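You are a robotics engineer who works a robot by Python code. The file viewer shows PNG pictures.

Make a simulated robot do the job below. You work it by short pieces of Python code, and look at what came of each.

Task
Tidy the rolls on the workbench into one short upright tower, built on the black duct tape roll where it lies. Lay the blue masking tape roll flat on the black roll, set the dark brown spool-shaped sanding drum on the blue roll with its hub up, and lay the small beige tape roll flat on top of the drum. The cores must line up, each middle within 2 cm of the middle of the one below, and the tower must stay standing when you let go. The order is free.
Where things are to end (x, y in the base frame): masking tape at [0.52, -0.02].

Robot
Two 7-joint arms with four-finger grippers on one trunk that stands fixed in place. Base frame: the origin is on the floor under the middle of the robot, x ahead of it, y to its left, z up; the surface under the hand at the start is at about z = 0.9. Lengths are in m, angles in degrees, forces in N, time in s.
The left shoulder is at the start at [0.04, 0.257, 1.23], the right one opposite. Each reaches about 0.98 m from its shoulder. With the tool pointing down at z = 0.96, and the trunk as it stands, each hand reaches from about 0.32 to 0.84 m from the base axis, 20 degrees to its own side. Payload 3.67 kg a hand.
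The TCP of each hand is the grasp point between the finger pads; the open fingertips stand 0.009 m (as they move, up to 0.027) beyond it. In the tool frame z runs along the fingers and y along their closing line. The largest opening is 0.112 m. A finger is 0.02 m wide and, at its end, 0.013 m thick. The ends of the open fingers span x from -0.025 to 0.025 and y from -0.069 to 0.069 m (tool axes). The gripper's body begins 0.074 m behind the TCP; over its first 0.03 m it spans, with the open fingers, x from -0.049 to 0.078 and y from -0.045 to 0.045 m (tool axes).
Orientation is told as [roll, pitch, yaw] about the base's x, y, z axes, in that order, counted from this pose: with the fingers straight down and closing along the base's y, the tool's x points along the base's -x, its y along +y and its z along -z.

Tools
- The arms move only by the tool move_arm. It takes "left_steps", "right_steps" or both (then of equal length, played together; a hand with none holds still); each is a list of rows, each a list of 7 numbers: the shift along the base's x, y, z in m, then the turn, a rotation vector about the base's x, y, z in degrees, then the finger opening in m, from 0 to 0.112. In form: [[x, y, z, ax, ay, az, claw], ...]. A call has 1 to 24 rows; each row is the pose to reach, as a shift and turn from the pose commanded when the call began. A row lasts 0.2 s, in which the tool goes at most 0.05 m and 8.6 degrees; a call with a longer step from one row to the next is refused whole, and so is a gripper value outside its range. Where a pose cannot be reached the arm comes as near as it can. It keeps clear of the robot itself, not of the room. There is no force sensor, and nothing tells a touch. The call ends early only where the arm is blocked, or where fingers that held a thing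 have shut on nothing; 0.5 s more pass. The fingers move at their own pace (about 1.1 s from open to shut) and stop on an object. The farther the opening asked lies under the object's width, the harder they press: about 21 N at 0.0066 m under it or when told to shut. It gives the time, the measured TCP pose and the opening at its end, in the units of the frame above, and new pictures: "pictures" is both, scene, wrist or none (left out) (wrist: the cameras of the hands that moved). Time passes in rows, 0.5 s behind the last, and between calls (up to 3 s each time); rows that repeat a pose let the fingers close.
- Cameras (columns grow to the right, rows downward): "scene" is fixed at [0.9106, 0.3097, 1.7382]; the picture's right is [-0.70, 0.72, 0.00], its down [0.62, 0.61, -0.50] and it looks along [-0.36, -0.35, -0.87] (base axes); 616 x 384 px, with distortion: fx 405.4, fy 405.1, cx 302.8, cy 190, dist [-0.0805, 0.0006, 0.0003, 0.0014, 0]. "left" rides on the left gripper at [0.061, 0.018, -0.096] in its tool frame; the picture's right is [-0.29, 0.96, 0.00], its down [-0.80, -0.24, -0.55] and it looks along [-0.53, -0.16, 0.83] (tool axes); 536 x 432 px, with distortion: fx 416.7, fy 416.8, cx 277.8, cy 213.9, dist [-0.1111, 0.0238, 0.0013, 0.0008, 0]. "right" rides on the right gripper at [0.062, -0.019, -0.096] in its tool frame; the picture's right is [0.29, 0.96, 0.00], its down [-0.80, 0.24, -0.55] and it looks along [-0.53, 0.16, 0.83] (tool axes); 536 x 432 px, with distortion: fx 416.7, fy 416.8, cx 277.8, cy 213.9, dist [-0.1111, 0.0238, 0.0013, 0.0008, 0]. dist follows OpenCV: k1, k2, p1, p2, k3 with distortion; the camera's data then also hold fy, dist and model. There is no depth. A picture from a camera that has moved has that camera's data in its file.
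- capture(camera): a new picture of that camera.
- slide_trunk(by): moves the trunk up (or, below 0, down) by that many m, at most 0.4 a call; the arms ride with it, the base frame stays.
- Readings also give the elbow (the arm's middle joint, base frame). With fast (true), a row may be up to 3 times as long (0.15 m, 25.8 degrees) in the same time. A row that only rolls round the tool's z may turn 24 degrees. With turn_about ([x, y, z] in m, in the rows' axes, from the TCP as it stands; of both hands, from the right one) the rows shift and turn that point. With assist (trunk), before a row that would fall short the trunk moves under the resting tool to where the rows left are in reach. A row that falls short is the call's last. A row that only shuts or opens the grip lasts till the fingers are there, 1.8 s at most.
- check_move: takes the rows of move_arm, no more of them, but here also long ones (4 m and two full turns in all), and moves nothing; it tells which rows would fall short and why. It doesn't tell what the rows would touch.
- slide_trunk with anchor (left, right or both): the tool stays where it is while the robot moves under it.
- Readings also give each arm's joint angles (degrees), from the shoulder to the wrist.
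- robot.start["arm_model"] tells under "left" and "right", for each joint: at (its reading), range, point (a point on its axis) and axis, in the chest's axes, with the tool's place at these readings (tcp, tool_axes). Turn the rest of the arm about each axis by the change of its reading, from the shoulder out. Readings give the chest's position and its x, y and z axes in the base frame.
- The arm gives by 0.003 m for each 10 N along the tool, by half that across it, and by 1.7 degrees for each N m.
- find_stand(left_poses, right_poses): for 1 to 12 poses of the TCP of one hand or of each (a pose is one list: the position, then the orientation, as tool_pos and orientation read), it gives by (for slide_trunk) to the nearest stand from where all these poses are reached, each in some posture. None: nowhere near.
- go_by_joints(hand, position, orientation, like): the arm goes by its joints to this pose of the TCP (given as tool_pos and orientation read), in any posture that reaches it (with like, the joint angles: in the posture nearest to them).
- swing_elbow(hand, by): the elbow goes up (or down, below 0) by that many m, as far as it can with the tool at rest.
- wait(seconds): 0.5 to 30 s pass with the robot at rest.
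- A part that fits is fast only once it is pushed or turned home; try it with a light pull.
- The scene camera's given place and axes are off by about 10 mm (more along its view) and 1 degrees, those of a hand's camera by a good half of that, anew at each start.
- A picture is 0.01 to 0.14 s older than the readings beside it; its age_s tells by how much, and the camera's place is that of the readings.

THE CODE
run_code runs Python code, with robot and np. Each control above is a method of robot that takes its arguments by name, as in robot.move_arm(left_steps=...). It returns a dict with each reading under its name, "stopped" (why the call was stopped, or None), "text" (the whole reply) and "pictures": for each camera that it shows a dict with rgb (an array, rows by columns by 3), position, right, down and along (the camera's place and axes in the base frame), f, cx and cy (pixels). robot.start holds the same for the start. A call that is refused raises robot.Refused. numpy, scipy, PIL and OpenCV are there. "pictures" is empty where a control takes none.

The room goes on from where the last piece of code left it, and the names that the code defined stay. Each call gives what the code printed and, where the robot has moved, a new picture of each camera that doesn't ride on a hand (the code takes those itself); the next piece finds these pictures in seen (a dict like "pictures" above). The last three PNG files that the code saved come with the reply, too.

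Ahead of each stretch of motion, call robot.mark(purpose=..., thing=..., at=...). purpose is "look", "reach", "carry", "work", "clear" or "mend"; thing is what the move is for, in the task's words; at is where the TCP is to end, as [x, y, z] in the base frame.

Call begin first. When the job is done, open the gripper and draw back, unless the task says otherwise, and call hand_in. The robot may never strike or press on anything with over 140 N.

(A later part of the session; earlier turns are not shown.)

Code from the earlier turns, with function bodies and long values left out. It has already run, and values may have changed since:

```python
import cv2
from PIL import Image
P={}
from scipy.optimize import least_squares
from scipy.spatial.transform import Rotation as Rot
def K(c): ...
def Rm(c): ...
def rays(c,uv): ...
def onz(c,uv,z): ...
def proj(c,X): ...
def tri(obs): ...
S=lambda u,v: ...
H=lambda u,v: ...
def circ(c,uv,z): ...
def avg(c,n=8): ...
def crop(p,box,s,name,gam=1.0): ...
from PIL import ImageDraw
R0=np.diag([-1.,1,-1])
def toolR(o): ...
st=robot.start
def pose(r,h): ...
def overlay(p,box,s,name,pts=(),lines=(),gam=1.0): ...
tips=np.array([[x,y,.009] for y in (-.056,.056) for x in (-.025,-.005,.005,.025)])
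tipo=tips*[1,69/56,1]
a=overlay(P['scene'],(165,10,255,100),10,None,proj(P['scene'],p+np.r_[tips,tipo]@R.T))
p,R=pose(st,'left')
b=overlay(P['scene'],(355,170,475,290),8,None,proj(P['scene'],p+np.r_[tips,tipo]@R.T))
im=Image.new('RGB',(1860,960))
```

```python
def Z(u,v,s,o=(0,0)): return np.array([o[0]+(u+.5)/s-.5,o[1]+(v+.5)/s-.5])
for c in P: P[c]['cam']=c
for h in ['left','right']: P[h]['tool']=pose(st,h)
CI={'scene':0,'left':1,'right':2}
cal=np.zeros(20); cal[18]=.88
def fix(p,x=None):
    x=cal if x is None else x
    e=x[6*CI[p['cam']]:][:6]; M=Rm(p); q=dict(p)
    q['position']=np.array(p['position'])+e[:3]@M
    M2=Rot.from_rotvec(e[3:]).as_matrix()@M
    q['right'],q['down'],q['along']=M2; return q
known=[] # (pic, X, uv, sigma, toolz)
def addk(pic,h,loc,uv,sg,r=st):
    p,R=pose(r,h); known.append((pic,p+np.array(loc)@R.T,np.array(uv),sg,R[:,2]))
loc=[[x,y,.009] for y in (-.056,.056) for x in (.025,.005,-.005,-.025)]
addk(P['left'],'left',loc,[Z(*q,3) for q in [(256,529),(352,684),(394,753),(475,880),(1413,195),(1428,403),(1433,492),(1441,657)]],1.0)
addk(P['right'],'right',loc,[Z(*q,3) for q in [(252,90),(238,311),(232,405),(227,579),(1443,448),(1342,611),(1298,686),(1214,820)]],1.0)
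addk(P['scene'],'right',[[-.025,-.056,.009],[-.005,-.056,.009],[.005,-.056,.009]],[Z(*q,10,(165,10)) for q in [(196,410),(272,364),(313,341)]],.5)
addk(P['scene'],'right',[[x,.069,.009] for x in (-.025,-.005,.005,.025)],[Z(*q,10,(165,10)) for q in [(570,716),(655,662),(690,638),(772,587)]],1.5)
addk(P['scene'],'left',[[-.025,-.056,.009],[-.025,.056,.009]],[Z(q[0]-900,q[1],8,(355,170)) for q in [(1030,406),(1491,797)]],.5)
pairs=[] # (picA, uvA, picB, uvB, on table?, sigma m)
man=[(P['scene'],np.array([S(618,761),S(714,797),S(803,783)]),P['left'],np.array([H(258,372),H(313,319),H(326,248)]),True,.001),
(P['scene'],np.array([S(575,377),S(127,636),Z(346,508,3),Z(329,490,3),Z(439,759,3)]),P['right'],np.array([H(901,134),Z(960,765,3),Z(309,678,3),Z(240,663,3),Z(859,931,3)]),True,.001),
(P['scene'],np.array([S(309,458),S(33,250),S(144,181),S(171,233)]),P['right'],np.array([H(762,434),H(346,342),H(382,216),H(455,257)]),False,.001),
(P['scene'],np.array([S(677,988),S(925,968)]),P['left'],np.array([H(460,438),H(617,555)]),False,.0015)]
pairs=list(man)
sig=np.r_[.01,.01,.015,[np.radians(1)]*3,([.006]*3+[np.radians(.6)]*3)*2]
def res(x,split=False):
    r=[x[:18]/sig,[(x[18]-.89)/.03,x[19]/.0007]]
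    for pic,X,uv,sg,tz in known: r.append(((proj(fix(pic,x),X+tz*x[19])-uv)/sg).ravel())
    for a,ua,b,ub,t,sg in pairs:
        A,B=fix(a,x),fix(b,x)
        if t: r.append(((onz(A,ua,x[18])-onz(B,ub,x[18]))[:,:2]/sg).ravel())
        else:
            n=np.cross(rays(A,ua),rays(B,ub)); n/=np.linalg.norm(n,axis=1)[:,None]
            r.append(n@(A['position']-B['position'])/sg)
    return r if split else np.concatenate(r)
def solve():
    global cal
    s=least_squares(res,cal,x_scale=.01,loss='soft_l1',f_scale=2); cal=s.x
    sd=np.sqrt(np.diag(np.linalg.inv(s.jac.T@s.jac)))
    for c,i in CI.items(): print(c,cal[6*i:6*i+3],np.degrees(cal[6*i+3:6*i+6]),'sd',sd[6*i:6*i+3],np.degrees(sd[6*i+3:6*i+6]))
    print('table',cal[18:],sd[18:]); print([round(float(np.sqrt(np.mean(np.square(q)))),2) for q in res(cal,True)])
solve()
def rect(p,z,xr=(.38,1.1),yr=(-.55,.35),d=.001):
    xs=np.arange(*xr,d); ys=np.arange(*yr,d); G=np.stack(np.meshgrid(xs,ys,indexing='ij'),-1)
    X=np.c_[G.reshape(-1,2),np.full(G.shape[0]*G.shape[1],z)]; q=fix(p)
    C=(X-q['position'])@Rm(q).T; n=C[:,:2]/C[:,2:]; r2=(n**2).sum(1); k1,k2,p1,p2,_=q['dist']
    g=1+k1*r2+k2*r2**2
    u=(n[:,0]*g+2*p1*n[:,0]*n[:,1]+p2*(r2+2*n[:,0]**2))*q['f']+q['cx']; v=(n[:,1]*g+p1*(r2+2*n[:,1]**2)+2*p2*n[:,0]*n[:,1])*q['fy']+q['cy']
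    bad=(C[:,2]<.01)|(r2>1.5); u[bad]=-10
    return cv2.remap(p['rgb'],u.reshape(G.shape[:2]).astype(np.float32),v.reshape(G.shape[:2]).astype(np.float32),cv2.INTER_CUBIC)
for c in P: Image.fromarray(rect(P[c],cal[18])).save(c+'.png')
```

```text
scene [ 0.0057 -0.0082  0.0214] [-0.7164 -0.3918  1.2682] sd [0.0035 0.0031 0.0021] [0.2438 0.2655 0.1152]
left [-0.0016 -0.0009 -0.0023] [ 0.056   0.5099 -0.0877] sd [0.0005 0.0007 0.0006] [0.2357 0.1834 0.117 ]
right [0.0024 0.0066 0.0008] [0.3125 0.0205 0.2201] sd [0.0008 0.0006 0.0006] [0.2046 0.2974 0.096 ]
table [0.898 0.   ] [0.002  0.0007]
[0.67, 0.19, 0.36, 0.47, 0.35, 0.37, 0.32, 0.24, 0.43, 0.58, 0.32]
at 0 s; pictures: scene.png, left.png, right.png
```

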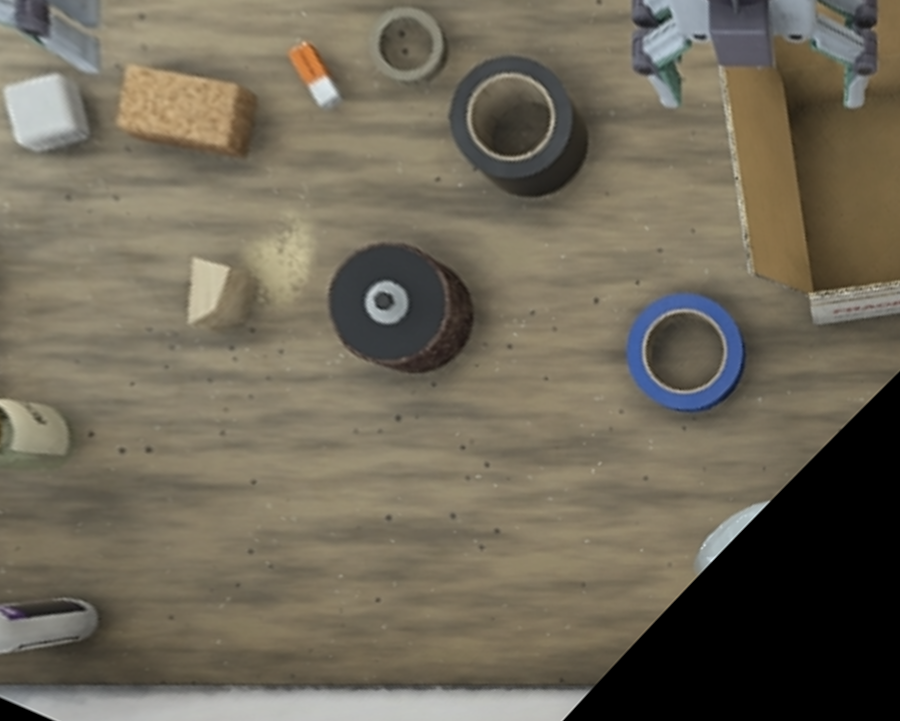

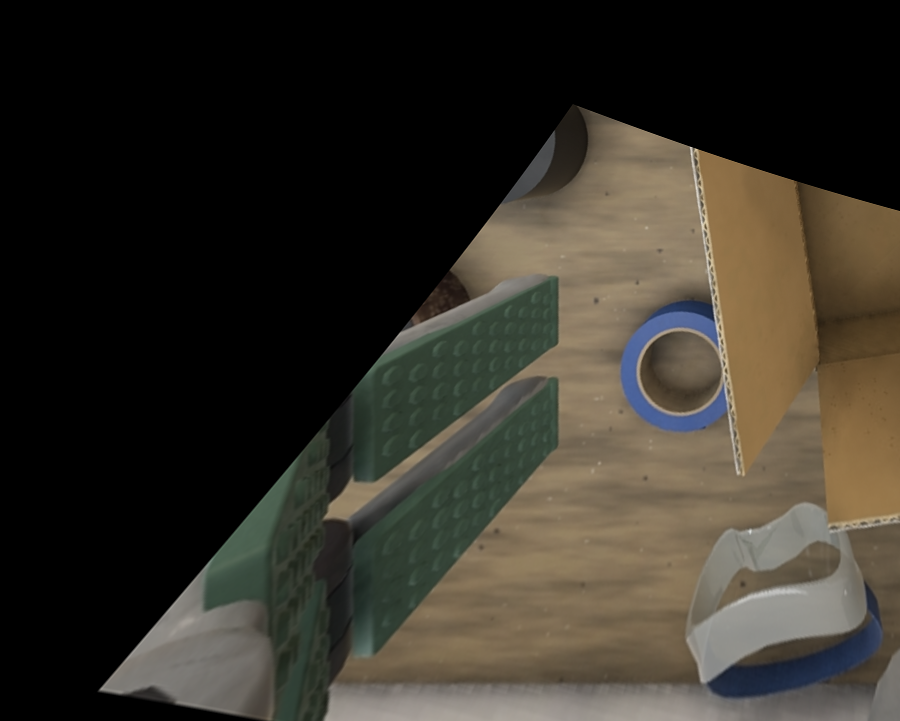

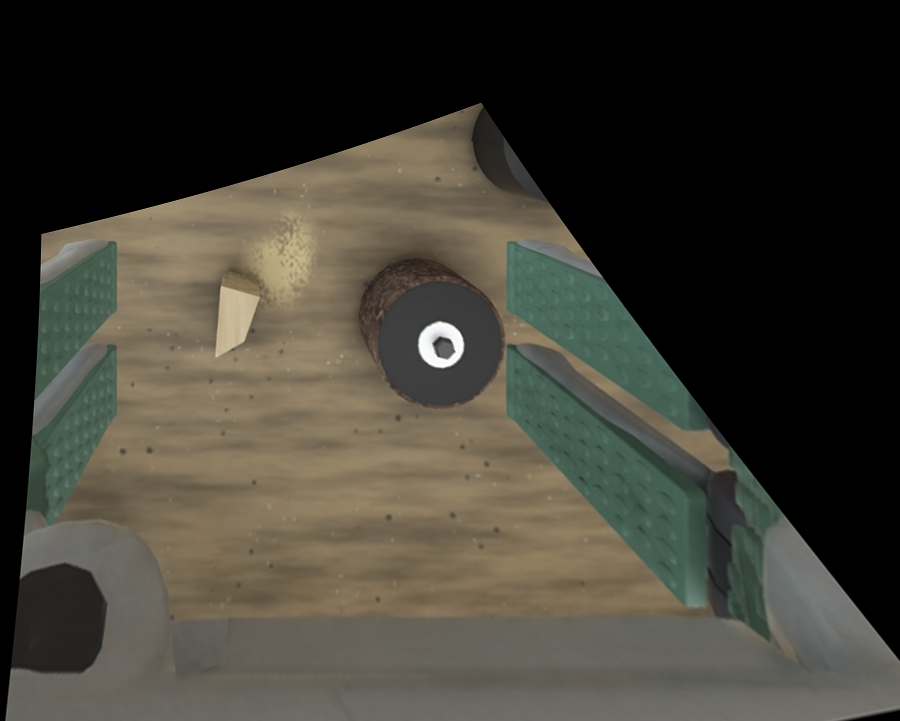

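```python
def hp(im):
    g=np.log(im.astype(np.float32).mean(2)+5); return cv2.GaussianBlur(g,(0,0),1.3)-cv2.GaussianBlur(g,(0,0),6)
def match(a,b,excl=(),w=18,sr=5,thr=.75,step=25,xr=(.38,1.05),yr=(-.55,.2)):
    A,B=rect(a,cal[18],xr,yr),rect(b,cal[18],xr,yr); ha,hb=hp(A),hp(B); out=[]
    for i in range(w+sr,A.shape[0]-w-sr,step):
        for j in range(w+sr,A.shape[1]-w-sr,step):
            x,y=xr[0]+i*.001,yr[0]+j*.001
            if any(np.hypot(x-e[0],y-e[1])<e[2] for e in excl): continue
            s1=np.s_[i-w:i+w+1,j-w:j+w+1]; s2=np.s_[i-w-sr:i+w+sr+1,j-w-sr:j+w+sr+1]
            if A[s2].max(2).min()<25 or B[s2].max(2).min()<25: continue
            m=cv2.matchTemplate(hb[s2],ha[s1],cv2.TM_CCOEFF_NORMED); k,l=np.unravel_index(m.argmax(),m.shape)
            if m.max()<thr or k in(0,m.shape[0]-1) or l in (0,m.shape[1]-1): continue
            cx_=2*m[k,l]-m[k-1,l]-m[k+1,l]; cy_=2*m[k,l]-m[k,l-1]-m[k,l+1]
            if min(cx_,cy_)<.02: continue
            out.append([x,y,(k-sr+(m[k+1,l]-m[k-1,l])/2/cx_)*.001,(l-sr+(m[k,l+1]-m[k,l-1])/2/cy_)*.001])
    o=np.array(out).reshape(-1,4); z=np.full(len(o),cal[18]); print(len(o),o[:,2:].mean(0),o[:,2:].std(0))
    return (a,proj(fix(a),np.c_[o[:,:2],z]),b,proj(fix(b),np.c_[o[:,:2]+o[:,2:],z]),True,.0008)
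ex=[(.51,-.03,.095),(.70,-.135,.11),(.74,.135,.09),(.68,-.32,.07)]
pairs=man+[match(P['scene'],P['left'],ex),match(P['scene'],P['right'],ex)]
solve()
from scipy.ndimage import map_coordinates,gaussian_filter1d
def ring(c,r,z,a): a=np.radians(a); return np.c_[c[0]+r*np.cos(a),c[1]+r*np.sin(a),np.full(len(a),z)]
def edges(p,c,r,z,ang,w=2.5):
    q=fix(p); u=proj(q,ring(c,r,z,ang)); t=proj(q,ring(c,r,z,np.array(ang)+.5))-u
    n=np.c_[t[:,1],-t[:,0]]; n/=np.linalg.norm(n,axis=1)[:,None]; s=np.arange(-w-2,w+2.01,.1); out=[]
    im=p['rgb'].astype(float); Hh,W=im.shape[:2]
    for a,b in zip(u,n):
        if not(3<a[0]<W-4 and 3<a[1]<Hh-4): continue
        L=a+s[:,None]*b; v=np.stack([map_coordinates(im[...,k],[L[:,1],L[:,0]],order=1,mode='nearest') for k in range(3)],1)
        g=np.linalg.norm(gaussian_filter1d(v,5,axis=0,order=1),axis=1); g[np.abs(s)>w]=0; k=g.argmax()
        if abs(s[k])<w-.15: out.append(L[k])
    return np.array(out)
F={c:fix(P[c]) for c in P}
print('drum hub',tri([(F['scene'],Z(470,375,14,(188,165))),(F['right'],Z(607,752,8,(305,125)))]))
print('drum washer',tri([(F['scene'],Z(477,394,14,(188,165))),(F['right'],Z(597,712,8,(305,125)))]))
print('blue',tri([(F['scene'],S(677,988)),(F['left'],H(460,438))]))
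print('flap',tri([(F['scene'],S(925,968)),(F['left'],H(617,555))]))
print('black',circ(F['scene'],[S(649,395),S(899,398),S(775,289),S(775,503)],.948))
print('black in',circ(F['scene'],[S(684,395),S(865,398),S(775,317),S(775,473)],.948))
print('blue',circ(F['scene'],[S(537,988),S(818,988),S(677,849),S(677,1127)],.924))
print('blue in',circ(F['scene'],[S(582,988),S(773,988),S(677,893),S(677,1082)],.924))
print('drum',circ(F['scene'],[S(181,485),S(446,460),S(320,360),S(305,584)],.95))
print('beige',circ(F['scene'],[S(656,187),S(799,187),S(728,129),S(728,245)],.91))
print('beige in',circ(F['scene'],[S(675,187),S(779,187),S(728,144),S(728,229)],.91))
```

```text
33 [-0.     -0.0003] [0.0001 0.0003]
76 [-0.0001  0.0001] [0.0006 0.0006]
scene [ 0.0049 -0.0097  0.0213] [-0.5958 -0.4461  1.3012] sd [0.0012 0.0014 0.0013] [0.0965 0.0781 0.0462]
left [-0.0019 -0.001  -0.0023] [ 0.114   0.3874 -0.0899] sd [0.0003 0.0004 0.0006] [0.0653 0.0797 0.0727]
right [0.002  0.0063 0.0008] [ 0.4463 -0.1182  0.1178] sd [0.0002 0.0004 0.0006] [0.0546 0.0782 0.0556]
table [0.8986 0.    ] [0.0009 0.0007]
[0.67, 0.21, 0.36, 0.62, 0.71, 0.35, 0.42, 0.31, 0.3, 0.64, 0.2, 0.29, 0.24]
drum hub (array([ 0.6963, -0.1331,  0.9576]), [array([-0.1,  0. ]), array([ 0.2, -0.1])])
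drum washer (array([ 0.6957, -0.1334,  0.9506]), [array([ 0.1, -0. ]), array([-0.1,  0.1])])
blue (array([0.7363, 0.14  , 0.9204]), [array([-0. , -0.1]), array([ 0.1, -0. ])])
flap (array([0.7024, 0.2218, 1.068 ]), [array([-0.1, -0.1]), array([ 0.3, -0.1])])
black (array([ 0.5204, -0.0183,  0.0569]), np.float64(0.0003054946167024924))
black in (array([ 0.5205, -0.0179,  0.0414]), np.float64(0.00036205985012985597))
blue (array([0.7356, 0.1397, 0.0562]), np.float64(0.00013879221006607136))
blue in (array([0.7362, 0.1403, 0.0382]), np.float64(9.500586159286491e-05))
drum (array([ 0.6954, -0.1315,  0.0578]), np.float64(0.000671334123558378))
beige (array([ 0.4306, -0.1368,  0.0366]), np.float64(0.00042634604626955375))
beige in (array([ 0.4308, -0.137 ,  0.0268]), np.float64(0.0004140767788956086))
at 0 s; pictures: none, as the robot has not moved
```

```python
def fitring(obs,c,r,z,fixz=False,fixc=False,it=3,w=2.0):
    p=np.array([*c,r,z],float)
    for k in range(it):
        E=[(fix(pic),edges(pic,p[:2],p[2],p[3],ang,w)) for pic,ang in obs]
        def f(q):
            o=[np.linalg.norm(onz(a,e,q[3])[:,:2]-q[:2],axis=1)-q[2] for a,e in E if len(e)]
            if fixz:o.append([(q[3]-z)*1e3])
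            if fixc:o.append((q[:2]-c)*1e3)
            return np.concatenate(o)
        s=least_squares(f,p,loss='soft_l1',f_scale=.0005,x_scale=.01); p=s.x
    print(p,'mad',np.median(abs(s.fun)).round(5),len(s.fun)); return p
A=np.arange(0,360,4.)
print('drum black disc'); d1=fitring([(P['scene'],A),(P['right'],A)],[.6957,-.1333],.054,.949,w=1.5)
print('washer'); d2=fitring([(P['scene'],A),(P['right'],A)],[.6957,-.1333],.02,.951)
print('blue'); b1=fitring([(P['scene'],A),(P['left'],np.arange(150,400,4.))],[.736,.14],.056,.922)
print('blue in'); b2=fitring([(P['scene'],A),(P['left'],np.arange(120,420,4.))],[.736,.14],.038,.922,w=1.2)
print('black bottom'); k1=fitring([(P['scene'],np.arange(-20,100,4.)),(P['left'],np.arange(30,130,4.)),(P['right'],np.arange(-120,-40,4.))],[.5204,-.018],.057,cal[18],fixz=True)
print('drum bottom'); d3=fitring([(P['scene'],np.arange(0,130,4.)),(P['right'],np.arange(160,290,4.))],[.6957,-.1333],.057,cal[18],fixz=True)
A2=np.arange(0,361,4.)
L=[ring(d1,.054,.949,A2),ring(d1,.0575,.947,A2),ring(d1,.0575,.8986,A2),ring(d1,.02,.951,A2)]
overlay(P['right'],(305,125,450,270),8,'a.png',lines=[proj(F['right'],l) for l in L],gam=.8)
L+=[ring(k1,.057,.8986,A2),ring(k1,.057,.947,A2),ring(b1,b1[2],b1[3],A2),ring(b1,b1[2],.8986,A2),ring([.4306,-.137],.0366,.91,A2),ring([.4306,-.137],.0366,.8986,A2)]
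overlay(P['scene'],(185,115,350,335),6,'b.png',lines=[proj(F['scene'],l) for l in L],gam=.8)
overlay(P['left'],(0,0,300,280),4,'c.png',lines=[proj(F['left'],l) for l in L[4:8]],gam=.8)
```

```text
drum black disc
[ 0.6955 -0.1335  0.0546  0.9507] mad 0.00043 132
washer
[ 0.6959 -0.1334  0.0197  0.9507] mad 0.00023 180
blue
[0.7361 0.1396 0.056  0.9236] mad 0.00014 153
blue in
[0.7361 0.1395 0.0378 0.9236] mad 0.00013 165
black bottom
[ 0.5197 -0.0192  0.0576  0.8986] mad 0.0002 74
drum bottom
[ 0.6957 -0.1334  0.0572  0.8986] mad 0.00023 67
at 0 s; pictures: a.png, b.png, c.png
```

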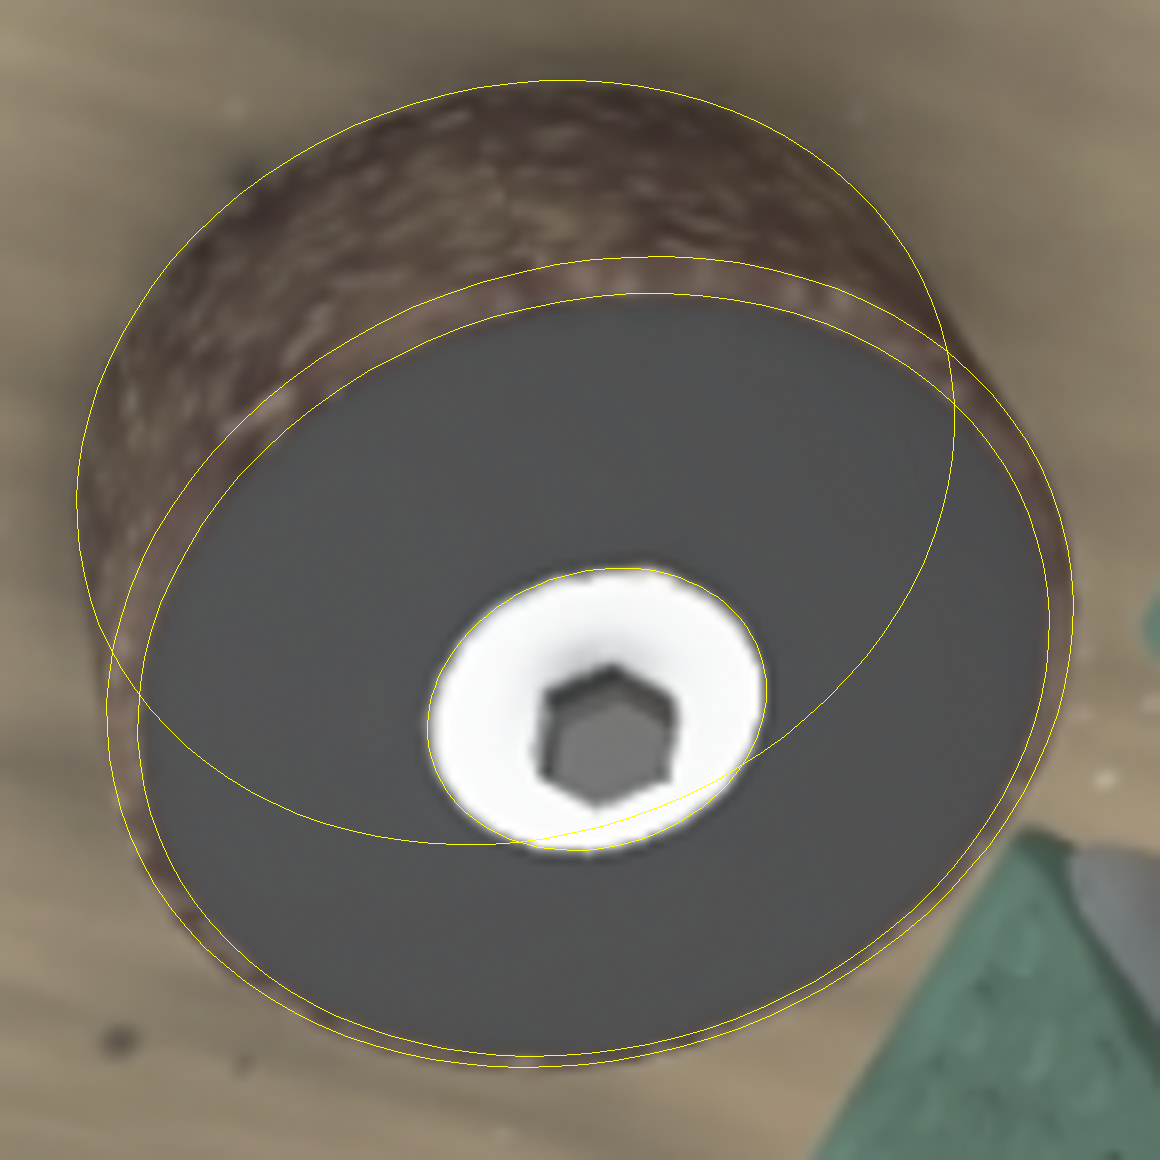

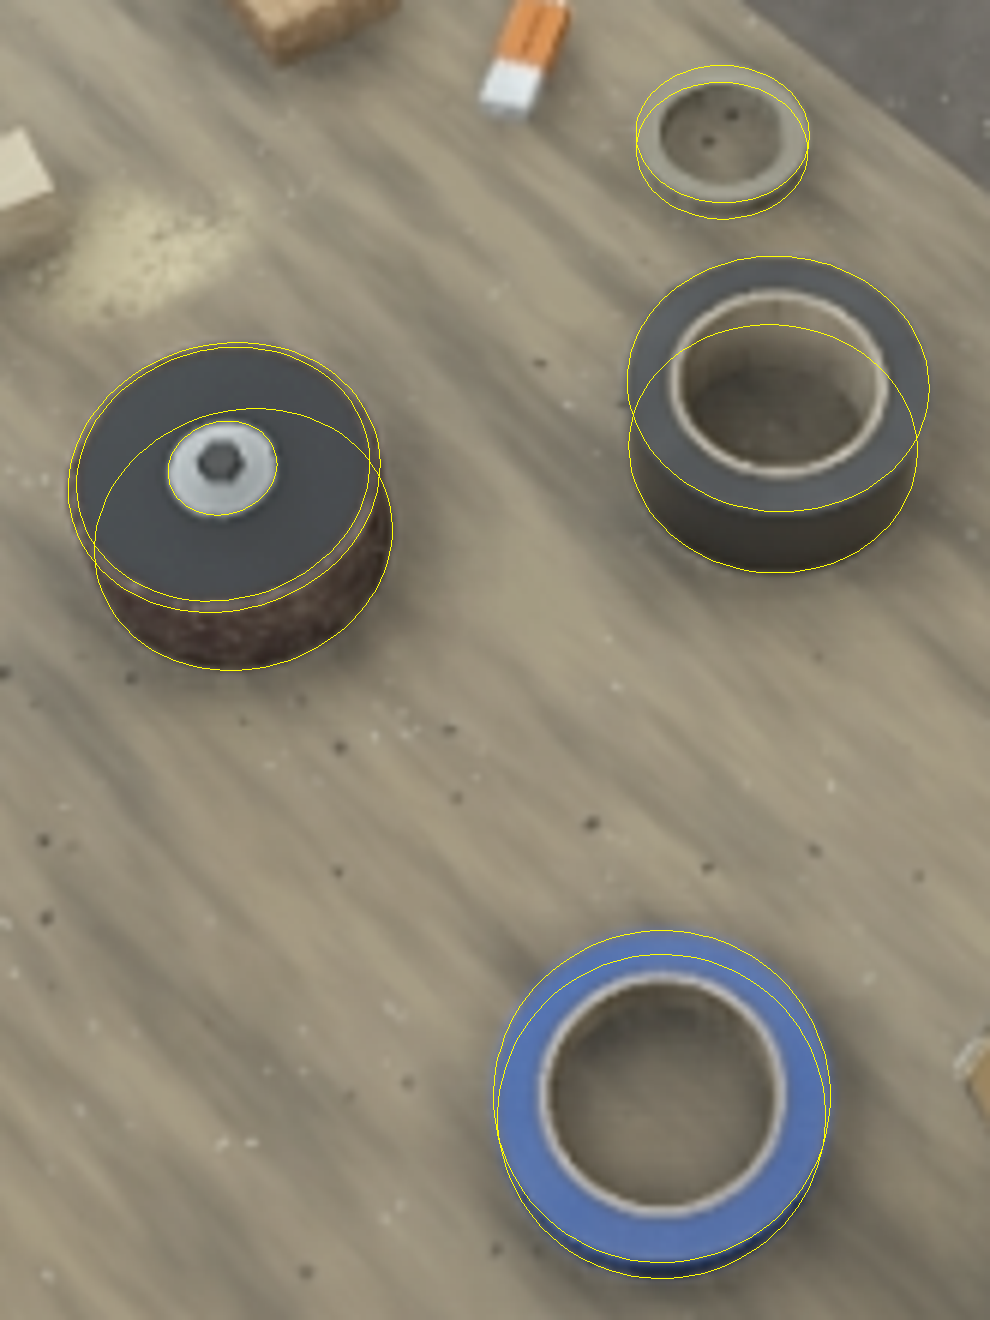

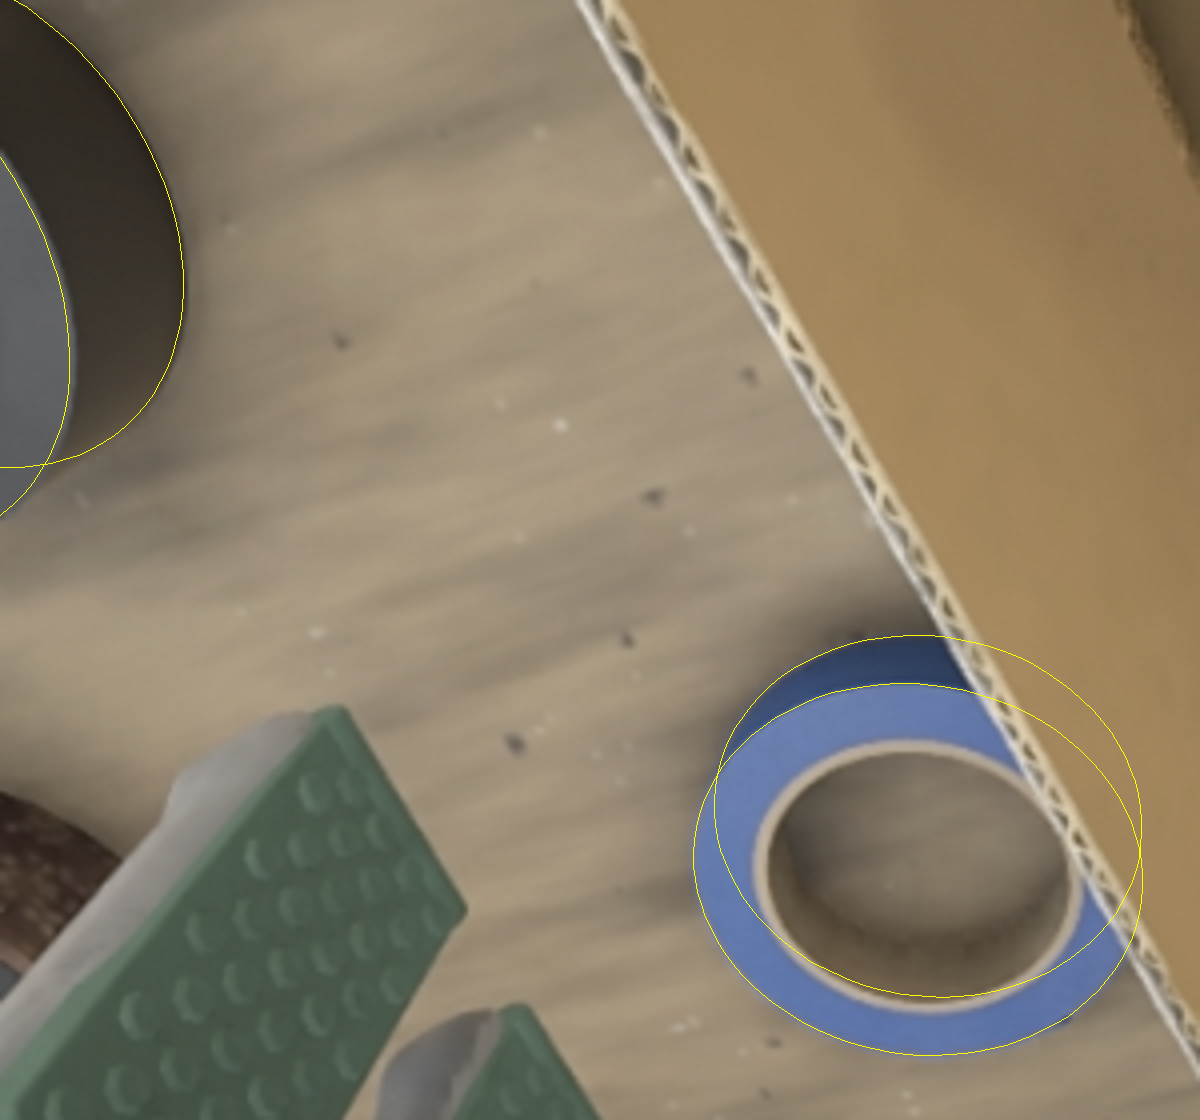

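```python
print('flap edge',onz(F['scene'],[Z(1035,880,3),Z(1188,668,3),Z(1415,722,3),Z(1752,930,3)],1.068))
print('flap edge L',onz(F['left'],[Z(925,833,3),Z(445,5,3)],1.068))
def intool(pic,uv,axis,val):
    q=fix(pic); p,R=pic['tool']; o=(q['position']-p)@R; d=rays(q,uv)@R; return o+d*((val-o[axis])/d[:,axis])[:,None]
print('pad',intool(P['left'],[Z(352,684,3),Z(163,1008,3),Z(350,1213,3),Z(12,838,3)],1,-.056))
from scipy.interpolate import PchipInterpolator
cmd={h:dict(p=np.array(st[h+'_tool_pos']),R=Rot.identity(),w=.112) for h in ['left','right']}
def path(h,wps,n):
    # wps: [x,y,z,yaw,w]; smooth curve, eased at both ends
    c=cmd[h]; W=np.array([[*c['p'],c['R'].as_euler('xyz',degrees=True)[2],c['w']]]+[list(w) for w in wps],float)
    s=np.r_[0,np.cumsum(np.linalg.norm(np.diff(W[:,:3],axis=0),axis=1)+1e-6)]
    t=(np.arange(n)+.5)/n; v=np.minimum(1,np.minimum(t/.22,(1-t)/.3)); u=np.cumsum(v)/v.sum()
    return PchipInterpolator(s,W)(u*s[-1])
def rows(h,Q):
    c=cmd[h]
    return [[*map(float,q[:3]-c['p']),*map(float,(Rot.from_euler('z',q[3],degrees=True)*c['R'].inv()).as_rotvec(degrees=True)),float(np.clip(q[4],0,.112))] for q in np.array(Q,float)]
def show(r):
    print('t',r['clock'],'stopped',r['stopped'],'chest',r['chest position'])
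    for h in ['left','right']: print(h,r[h+'_tool_pos'],r[h+'_orientation'],r[h+'_grip_width'],'elbow',r[h+'_elbow'],r[h+'_joint angles'])
def go(**Q):
    global last
    last=robot.move_arm(**{h+'_steps':rows(h,q) for h,q in Q.items()})
    for h,q in Q.items(): q=np.array(q[-1],float); cmd[h]=dict(p=q[:3].copy(),R=Rot.from_euler('z',q[3],degrees=True),w=q[4])
    show(last)
    if last['stopped']: print(last['text'])
    return last
def chk(**Q): print(robot.check_move(**{h+'_steps':rows(h,q) for h,q in Q.items()})['text'])
def snap(c,n=4):
    L=[robot.capture(camera=c) for i in range(n)]
    p=dict(L[-1]['pictures'][c]); p['rgb']=np.mean([l['pictures'][c]['rgb'].astype(float) for l in L],0).round().astype(np.uint8); p['cam']=c
    rr=L[-1] if 'left_tool_pos' in L[-1] else last
    p['r']={k:v for k,v in rr.items() if k!='pictures'}
    if c!='scene': p['tool']=pose(rr,c)
    return p
Q=path('left',[[.675,.135,1.15,0,.08],[.728,.0974,1.07,0,.055],[.736,.0974,.98,0,.055]],11)
print(Q); chk(left=np.r_[Q,[[.736,.0974,.931,0,.055],[.736,.0974,1.0,0,.02],[.52,-.061,1.0,0,.02],[.52,-.061,.979,0,.02]]])
```

```text
flap edge [[0.7021 0.2218 1.068 ]
 [0.5401 0.1996 1.068 ]
 [0.4702 0.3186 1.068 ]
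 [0.4381 0.5316 1.068 ]]
flap edge L [[0.7024 0.2214 1.068 ]
 [0.5275 0.1956 1.068 ]]
pad [[ 0.005  -0.056   0.0091]
 [ 0.0062 -0.056  -0.0362]
 [-0.023  -0.056  -0.0361]
 [ 0.0249 -0.056  -0.0364]]
[[0.5948 0.2318 1.1665 0.     0.1101]
 [0.6116 0.2083 1.1655 0.     0.1043]
 [0.6375 0.1747 1.1613 0.     0.0949]
 [0.6619 0.1473 1.1547 0.     0.0854]
 [0.6855 0.1262 1.1434 0.     0.0752]
 [0.7105 0.1074 1.1127 0.     0.0626]
 [0.7271 0.0975 1.0744 0.     0.0551]
 [0.7327 0.0974 1.0372 0.     0.055 ]
 [0.7353 0.0974 1.0063 0.     0.055 ]
 [0.736  0.0974 0.9867 0.     0.055 ]
 [0.736  0.0974 0.98   0.     0.055 ]]
every row is in reach
at 0 s; pictures: scene
```

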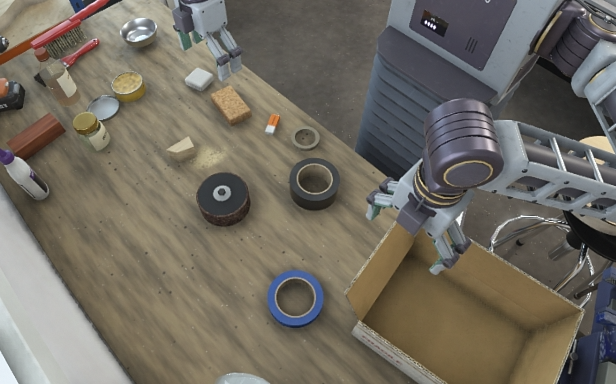

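```python
robot.mark(purpose='reach',thing='blue masking tape roll',at=[.736,.0974,.931])
go(left=Q)
L1=snap('left'); S1=snap('scene')
q=fix(L1)
overlay(L1,(0,0,536,432),3,'a.png',lines=[proj(q,l) for l in [ring(b1,.056,.9236,A2),ring(b1,.038,.9236,A2),ring(b1,.056,.8986,A2)]])
```

```text
t 3.2 stopped None chest [0.0063, -0.0013, 1.2295]
left [0.7336, 0.0978, 0.9806] [0.2, -0.2, 0.1] 0.0553 elbow [0.3892, 0.3126, 1.2165] [87.8, 14.4, -89.4, 51.5, -92.1, 88.5, -142.8]
right [0.5703, -0.275, 1.1747] [0.0, 0.1, 0.0] 0.1119 elbow [0.2776, -0.5194, 1.268] [98.0, 52.8, -77.1, 96.1, -82.9, 108.4, -135.0]
at 3 s; pictures: scene, a.png
```

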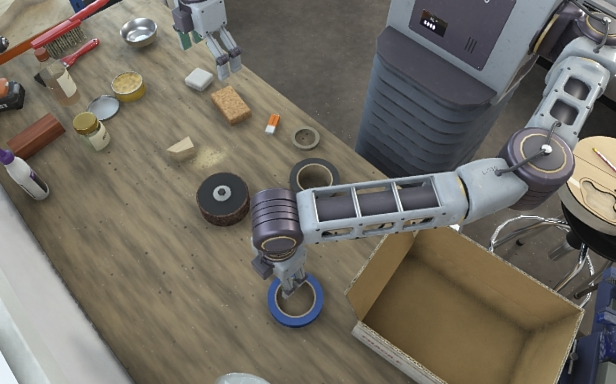

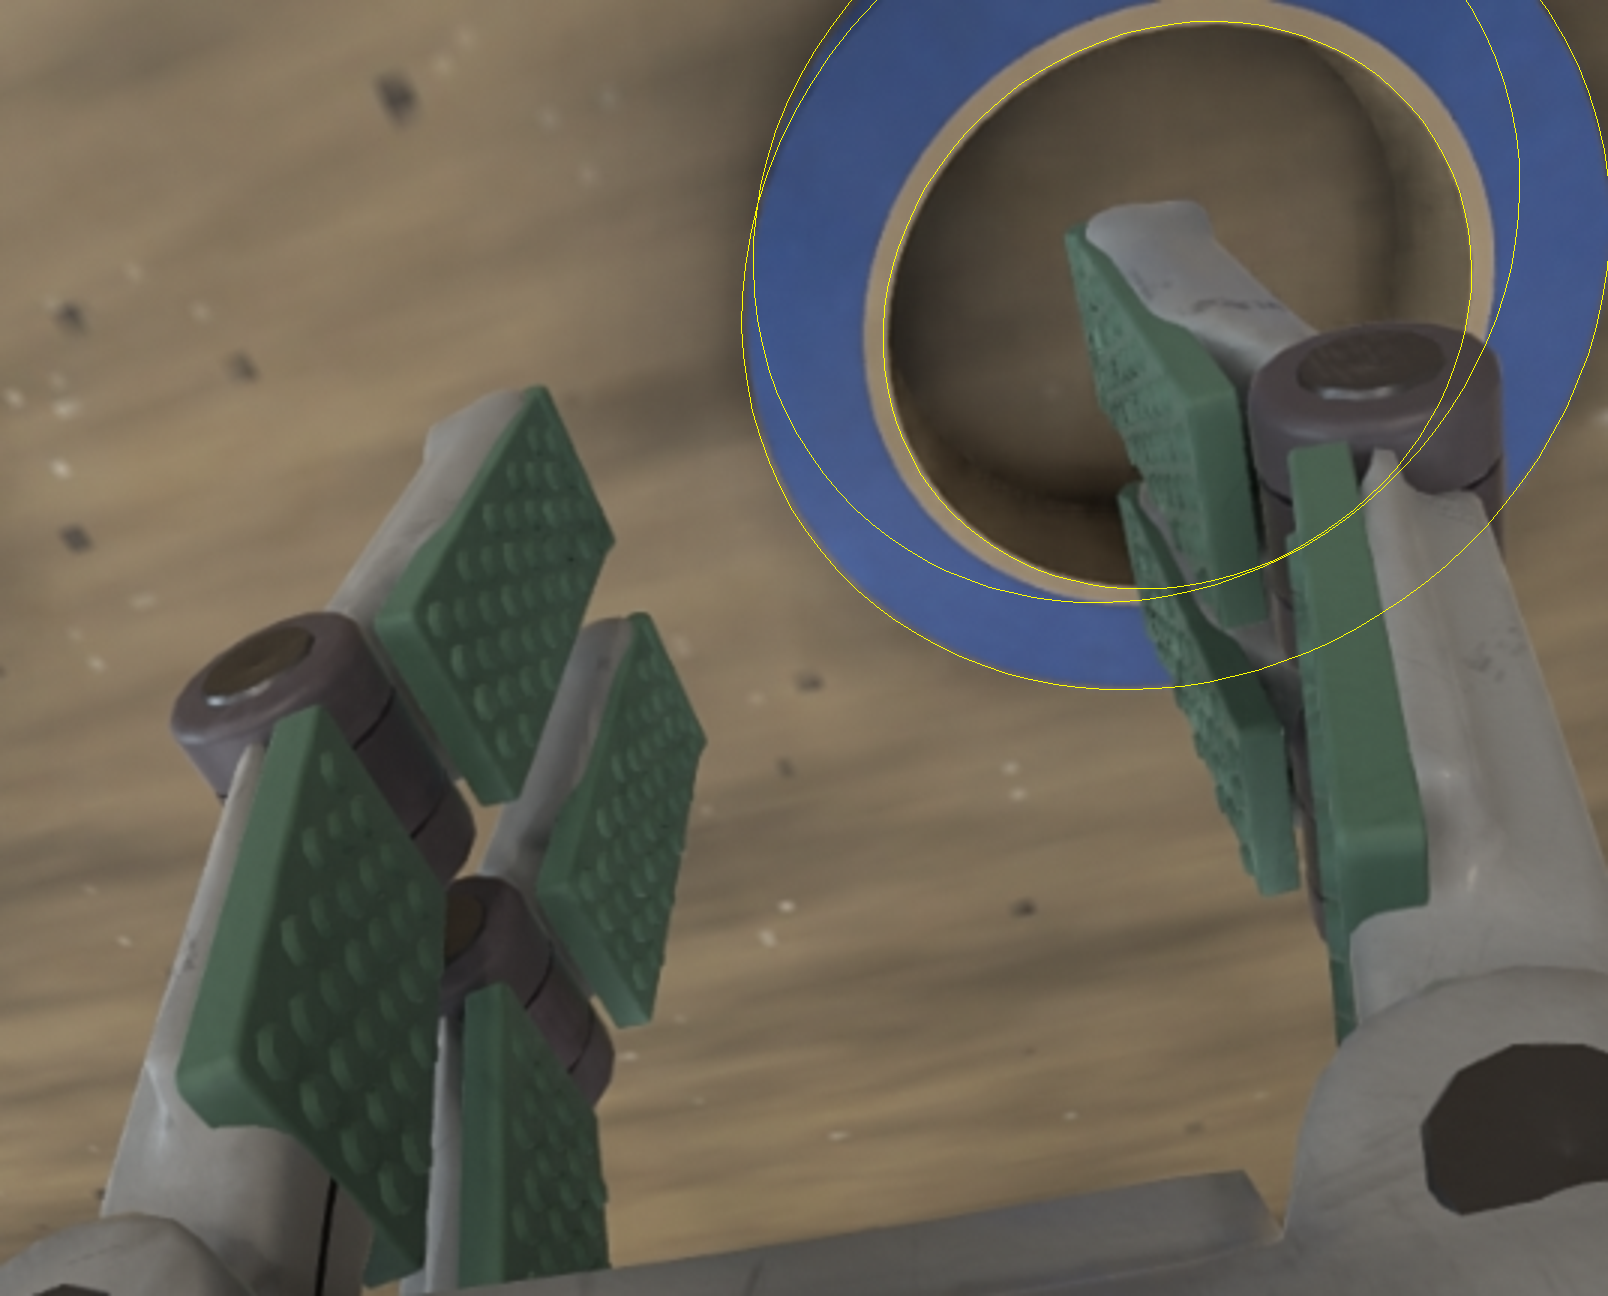

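```python
print(intool(L1,[Z(545,386,3),Z(1064,236,3)],0,.025),intool(L1,[Z(708,741,3)],0,-.025))
fitring([(L1,np.arange(-130,0,3.)),(P['scene'],A)],b1[:2],.056,.9236)
fitring([(L1,np.arange(90,360,3.))],b1[:2],.038,.9236,fixz=True)
m1=match(P['left'],L1,ex); m2=match(P['scene'],L1,ex)
print(L1['r'].get('left_tool_pos'),L1['r'].get('clock'),L1['tool'][0])
```

```text
[[ 0.025  -0.0276  0.0251]
 [ 0.025   0.027   0.0238]] [[-0.025  -0.028   0.0267]]
[0.736  0.1397 0.0559 0.9232] mad 0.0002 134
[0.736  0.1398 0.0376 0.9236] mad 4e-05 90
9 [-0.0007  0.0011] [0.0002 0.0004]
10 [-0.0006  0.0011] [0.0004 0.0004]
[0.7336, 0.0978, 0.9806] 3.2 [0.7336 0.0978 0.9806]
at 3 s; pictures: none, as the robot has not moved
```

```python
robot.mark(purpose='reach',thing='blue masking tape roll',at=[.737,.0974,.931])
Q=path('left',[[.737,.0974,.931,0,.055]],4)
go(left=np.r_[Q,[[.737,.0974,.931,0,.015]]])
L2=snap('left'); q=fix(L2)
overlay(L2,(0,0,536,432),2,'a.png',lines=[proj(q,l) for l in [ring(b1,.056,.9236,A2),ring(b1,.038,.9236,A2),ring(b1,.056,.8986,A2)]])
bb=fitring([(L2,np.arange(180,250,3.))],b1[:2],.056,.9236,fixz=True,w=4)
```

```text
t 5.0 stopped None chest [0.0064, -0.0013, 1.2294]
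left [0.7346, 0.0969, 0.9313] [0.2, 0.1, 0.1] 0.0262 elbow [0.3877, 0.3073, 1.1952] [84.3, 13.3, -90.6, 49.2, -93.2, 84.9, -143.8]
right [0.5704, -0.2751, 1.1746] [0.0, 0.1, -0.1] 0.1119 elbow [0.2776, -0.5194, 1.268] [98.1, 52.9, -77.1, 96.1, -82.9, 108.4, -135.0]
[0.729  0.1341 0.0477 0.9236] mad 0.0002 15
at 5 s; pictures: scene, a.png
```

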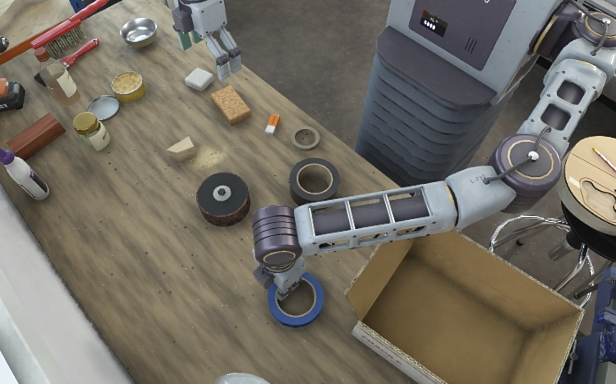

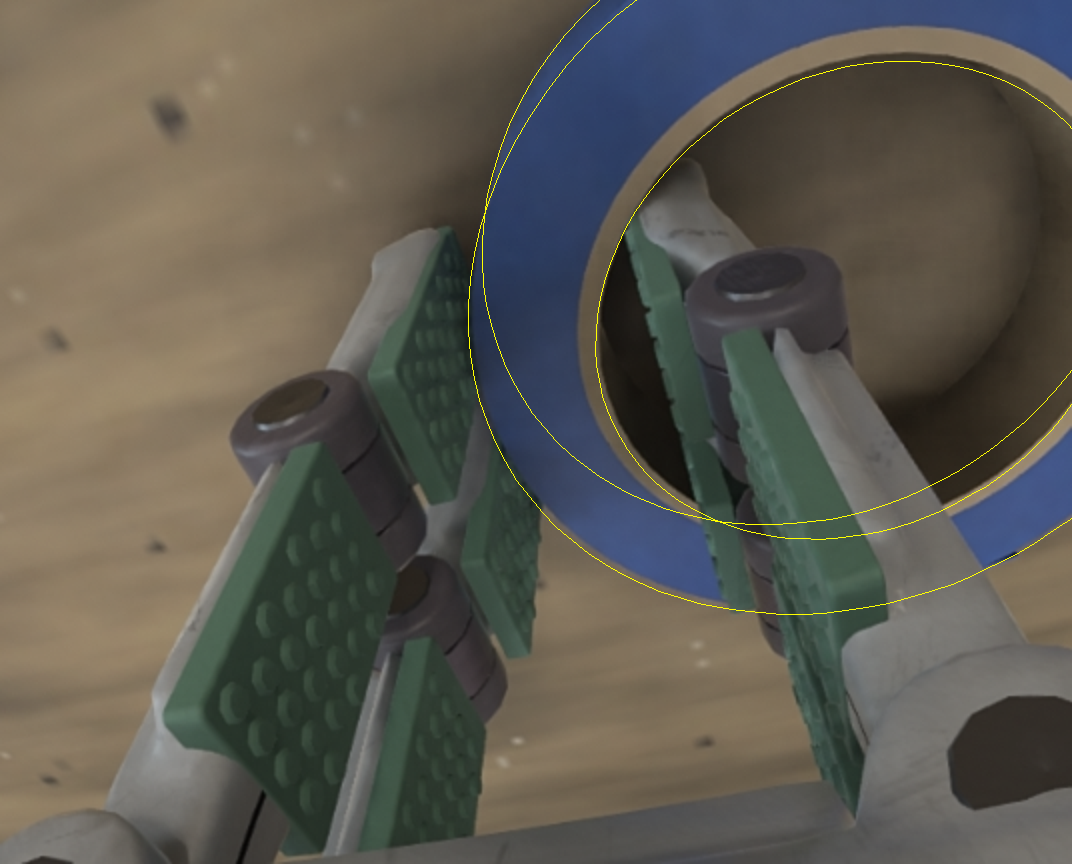

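```python
robot.mark(purpose='carry',thing='blue masking tape roll',at=[.521,-.0615,.9795])
Q=path('left',[[.728,.091,.975,0,.015],[.66,.042,1.015,0,.015],[.56,-.033,1.015,0,.015],[.521,-.0615,.994,0,.015]],13)
go(left=Q)
L3=snap('left'); q=fix(L3); S3=snap('scene')
p,R=L3['tool']; bc=p+np.array([0,.0425,.0077])@R.T
LL=[ring(bc,.056,bc[2],A2),ring(bc,.038,bc[2],A2),ring(k1,.057,.947,A2),ring(k1,.038,.947,A2),ring(k1,.038,.8986,A2)]
overlay(L3,(0,0,536,432),2,'a.png',lines=[proj(q,l) for l in LL],gam=.7)
overlay(S3,(250,110,380,240),8,'b.png',lines=[proj(fix(S3),l) for l in LL[:3]],gam=.7)
```

```text
t 7.9 stopped None chest [0.006, -0.0008, 1.229]
left [0.5193, -0.0623, 0.9968] [0.0, 0.2, 0.1] 0.0262 elbow [0.3848, 0.3213, 1.2176] [88.1, 15.8, -89.0, 92.1, -92.0, 90.4, -103.6]
right [0.5703, -0.2753, 1.1746] [0.0, 0.1, -0.1] 0.1119 elbow [0.276, -0.5159, 1.2729] [98.0, 52.7, -77.1, 96.0, -82.9, 108.4, -135.0]
at 8 s; pictures: scene, a.png, b.png
```

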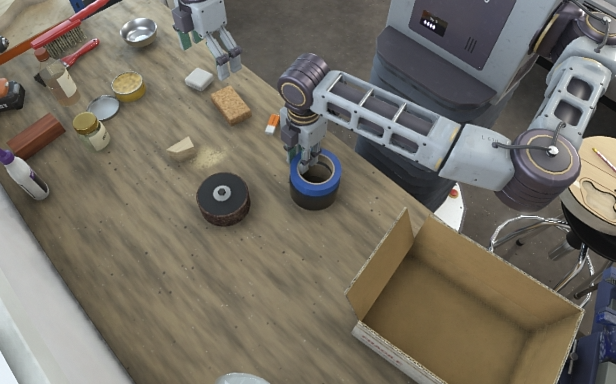

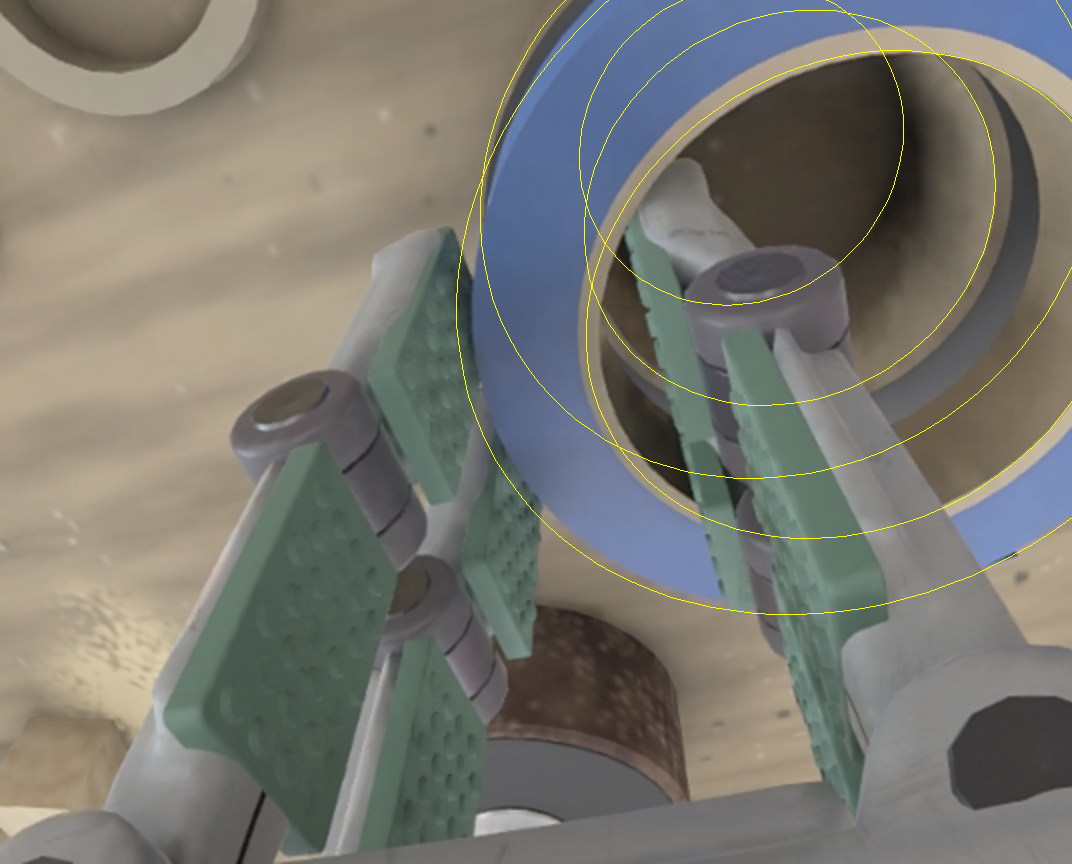

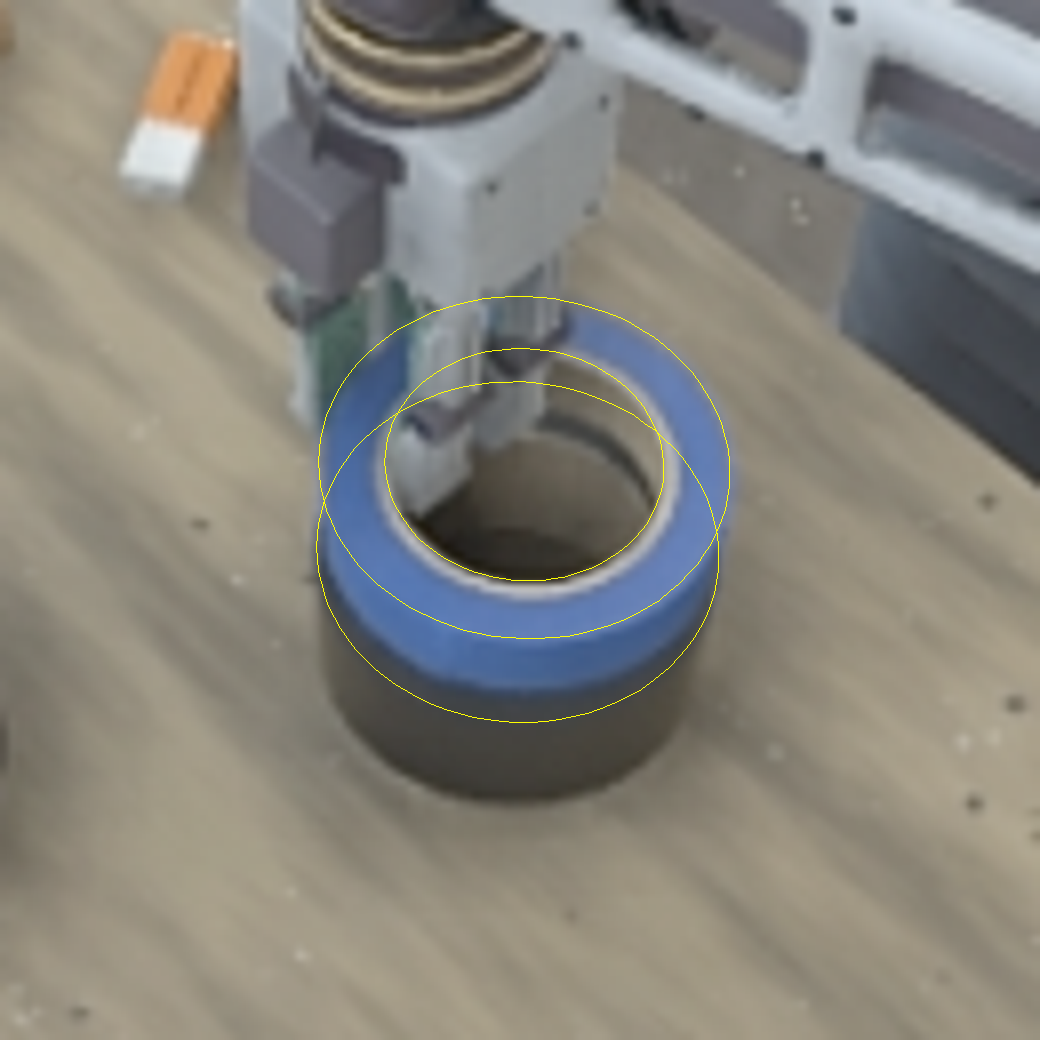

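```python
robot.mark(purpose='carry',thing='blue masking tape roll',at=[.521,-.061,.978])
go(left=path('left',[[.521,-.061,.978,0,.015]],3))
L4=snap('left'); overlay(L4,(0,0,536,432),2,'a.png',gam=.7)
Qc=path('left',[[.521,-.061,1.03,0,.052],[.505,.02,1.11,-8,.052],[.475,.13,1.143,-22,.052],[.455,.21,1.15,-30,.052]],12); Qc[:,4]=.052
chk(left=Qc)
```

```text
t 8.8 stopped None chest [0.006, -0.0006, 1.229]
left [0.5194, -0.0624, 0.9785] [0.0, 0.2, 0.1] 0.0262 elbow [0.3872, 0.3219, 1.211] [87.0, 15.8, -90.0, 92.1, -93.1, 89.2, -103.6]
right [0.5703, -0.275, 1.1747] [0.0, 0.1, 0.0] 0.1119 elbow [0.276, -0.5159, 1.2729] [98.0, 52.7, -77.1, 96.0, -82.9, 108.4, -135.0]
every row is in reach
at 9 s; pictures: scene, a.png
```

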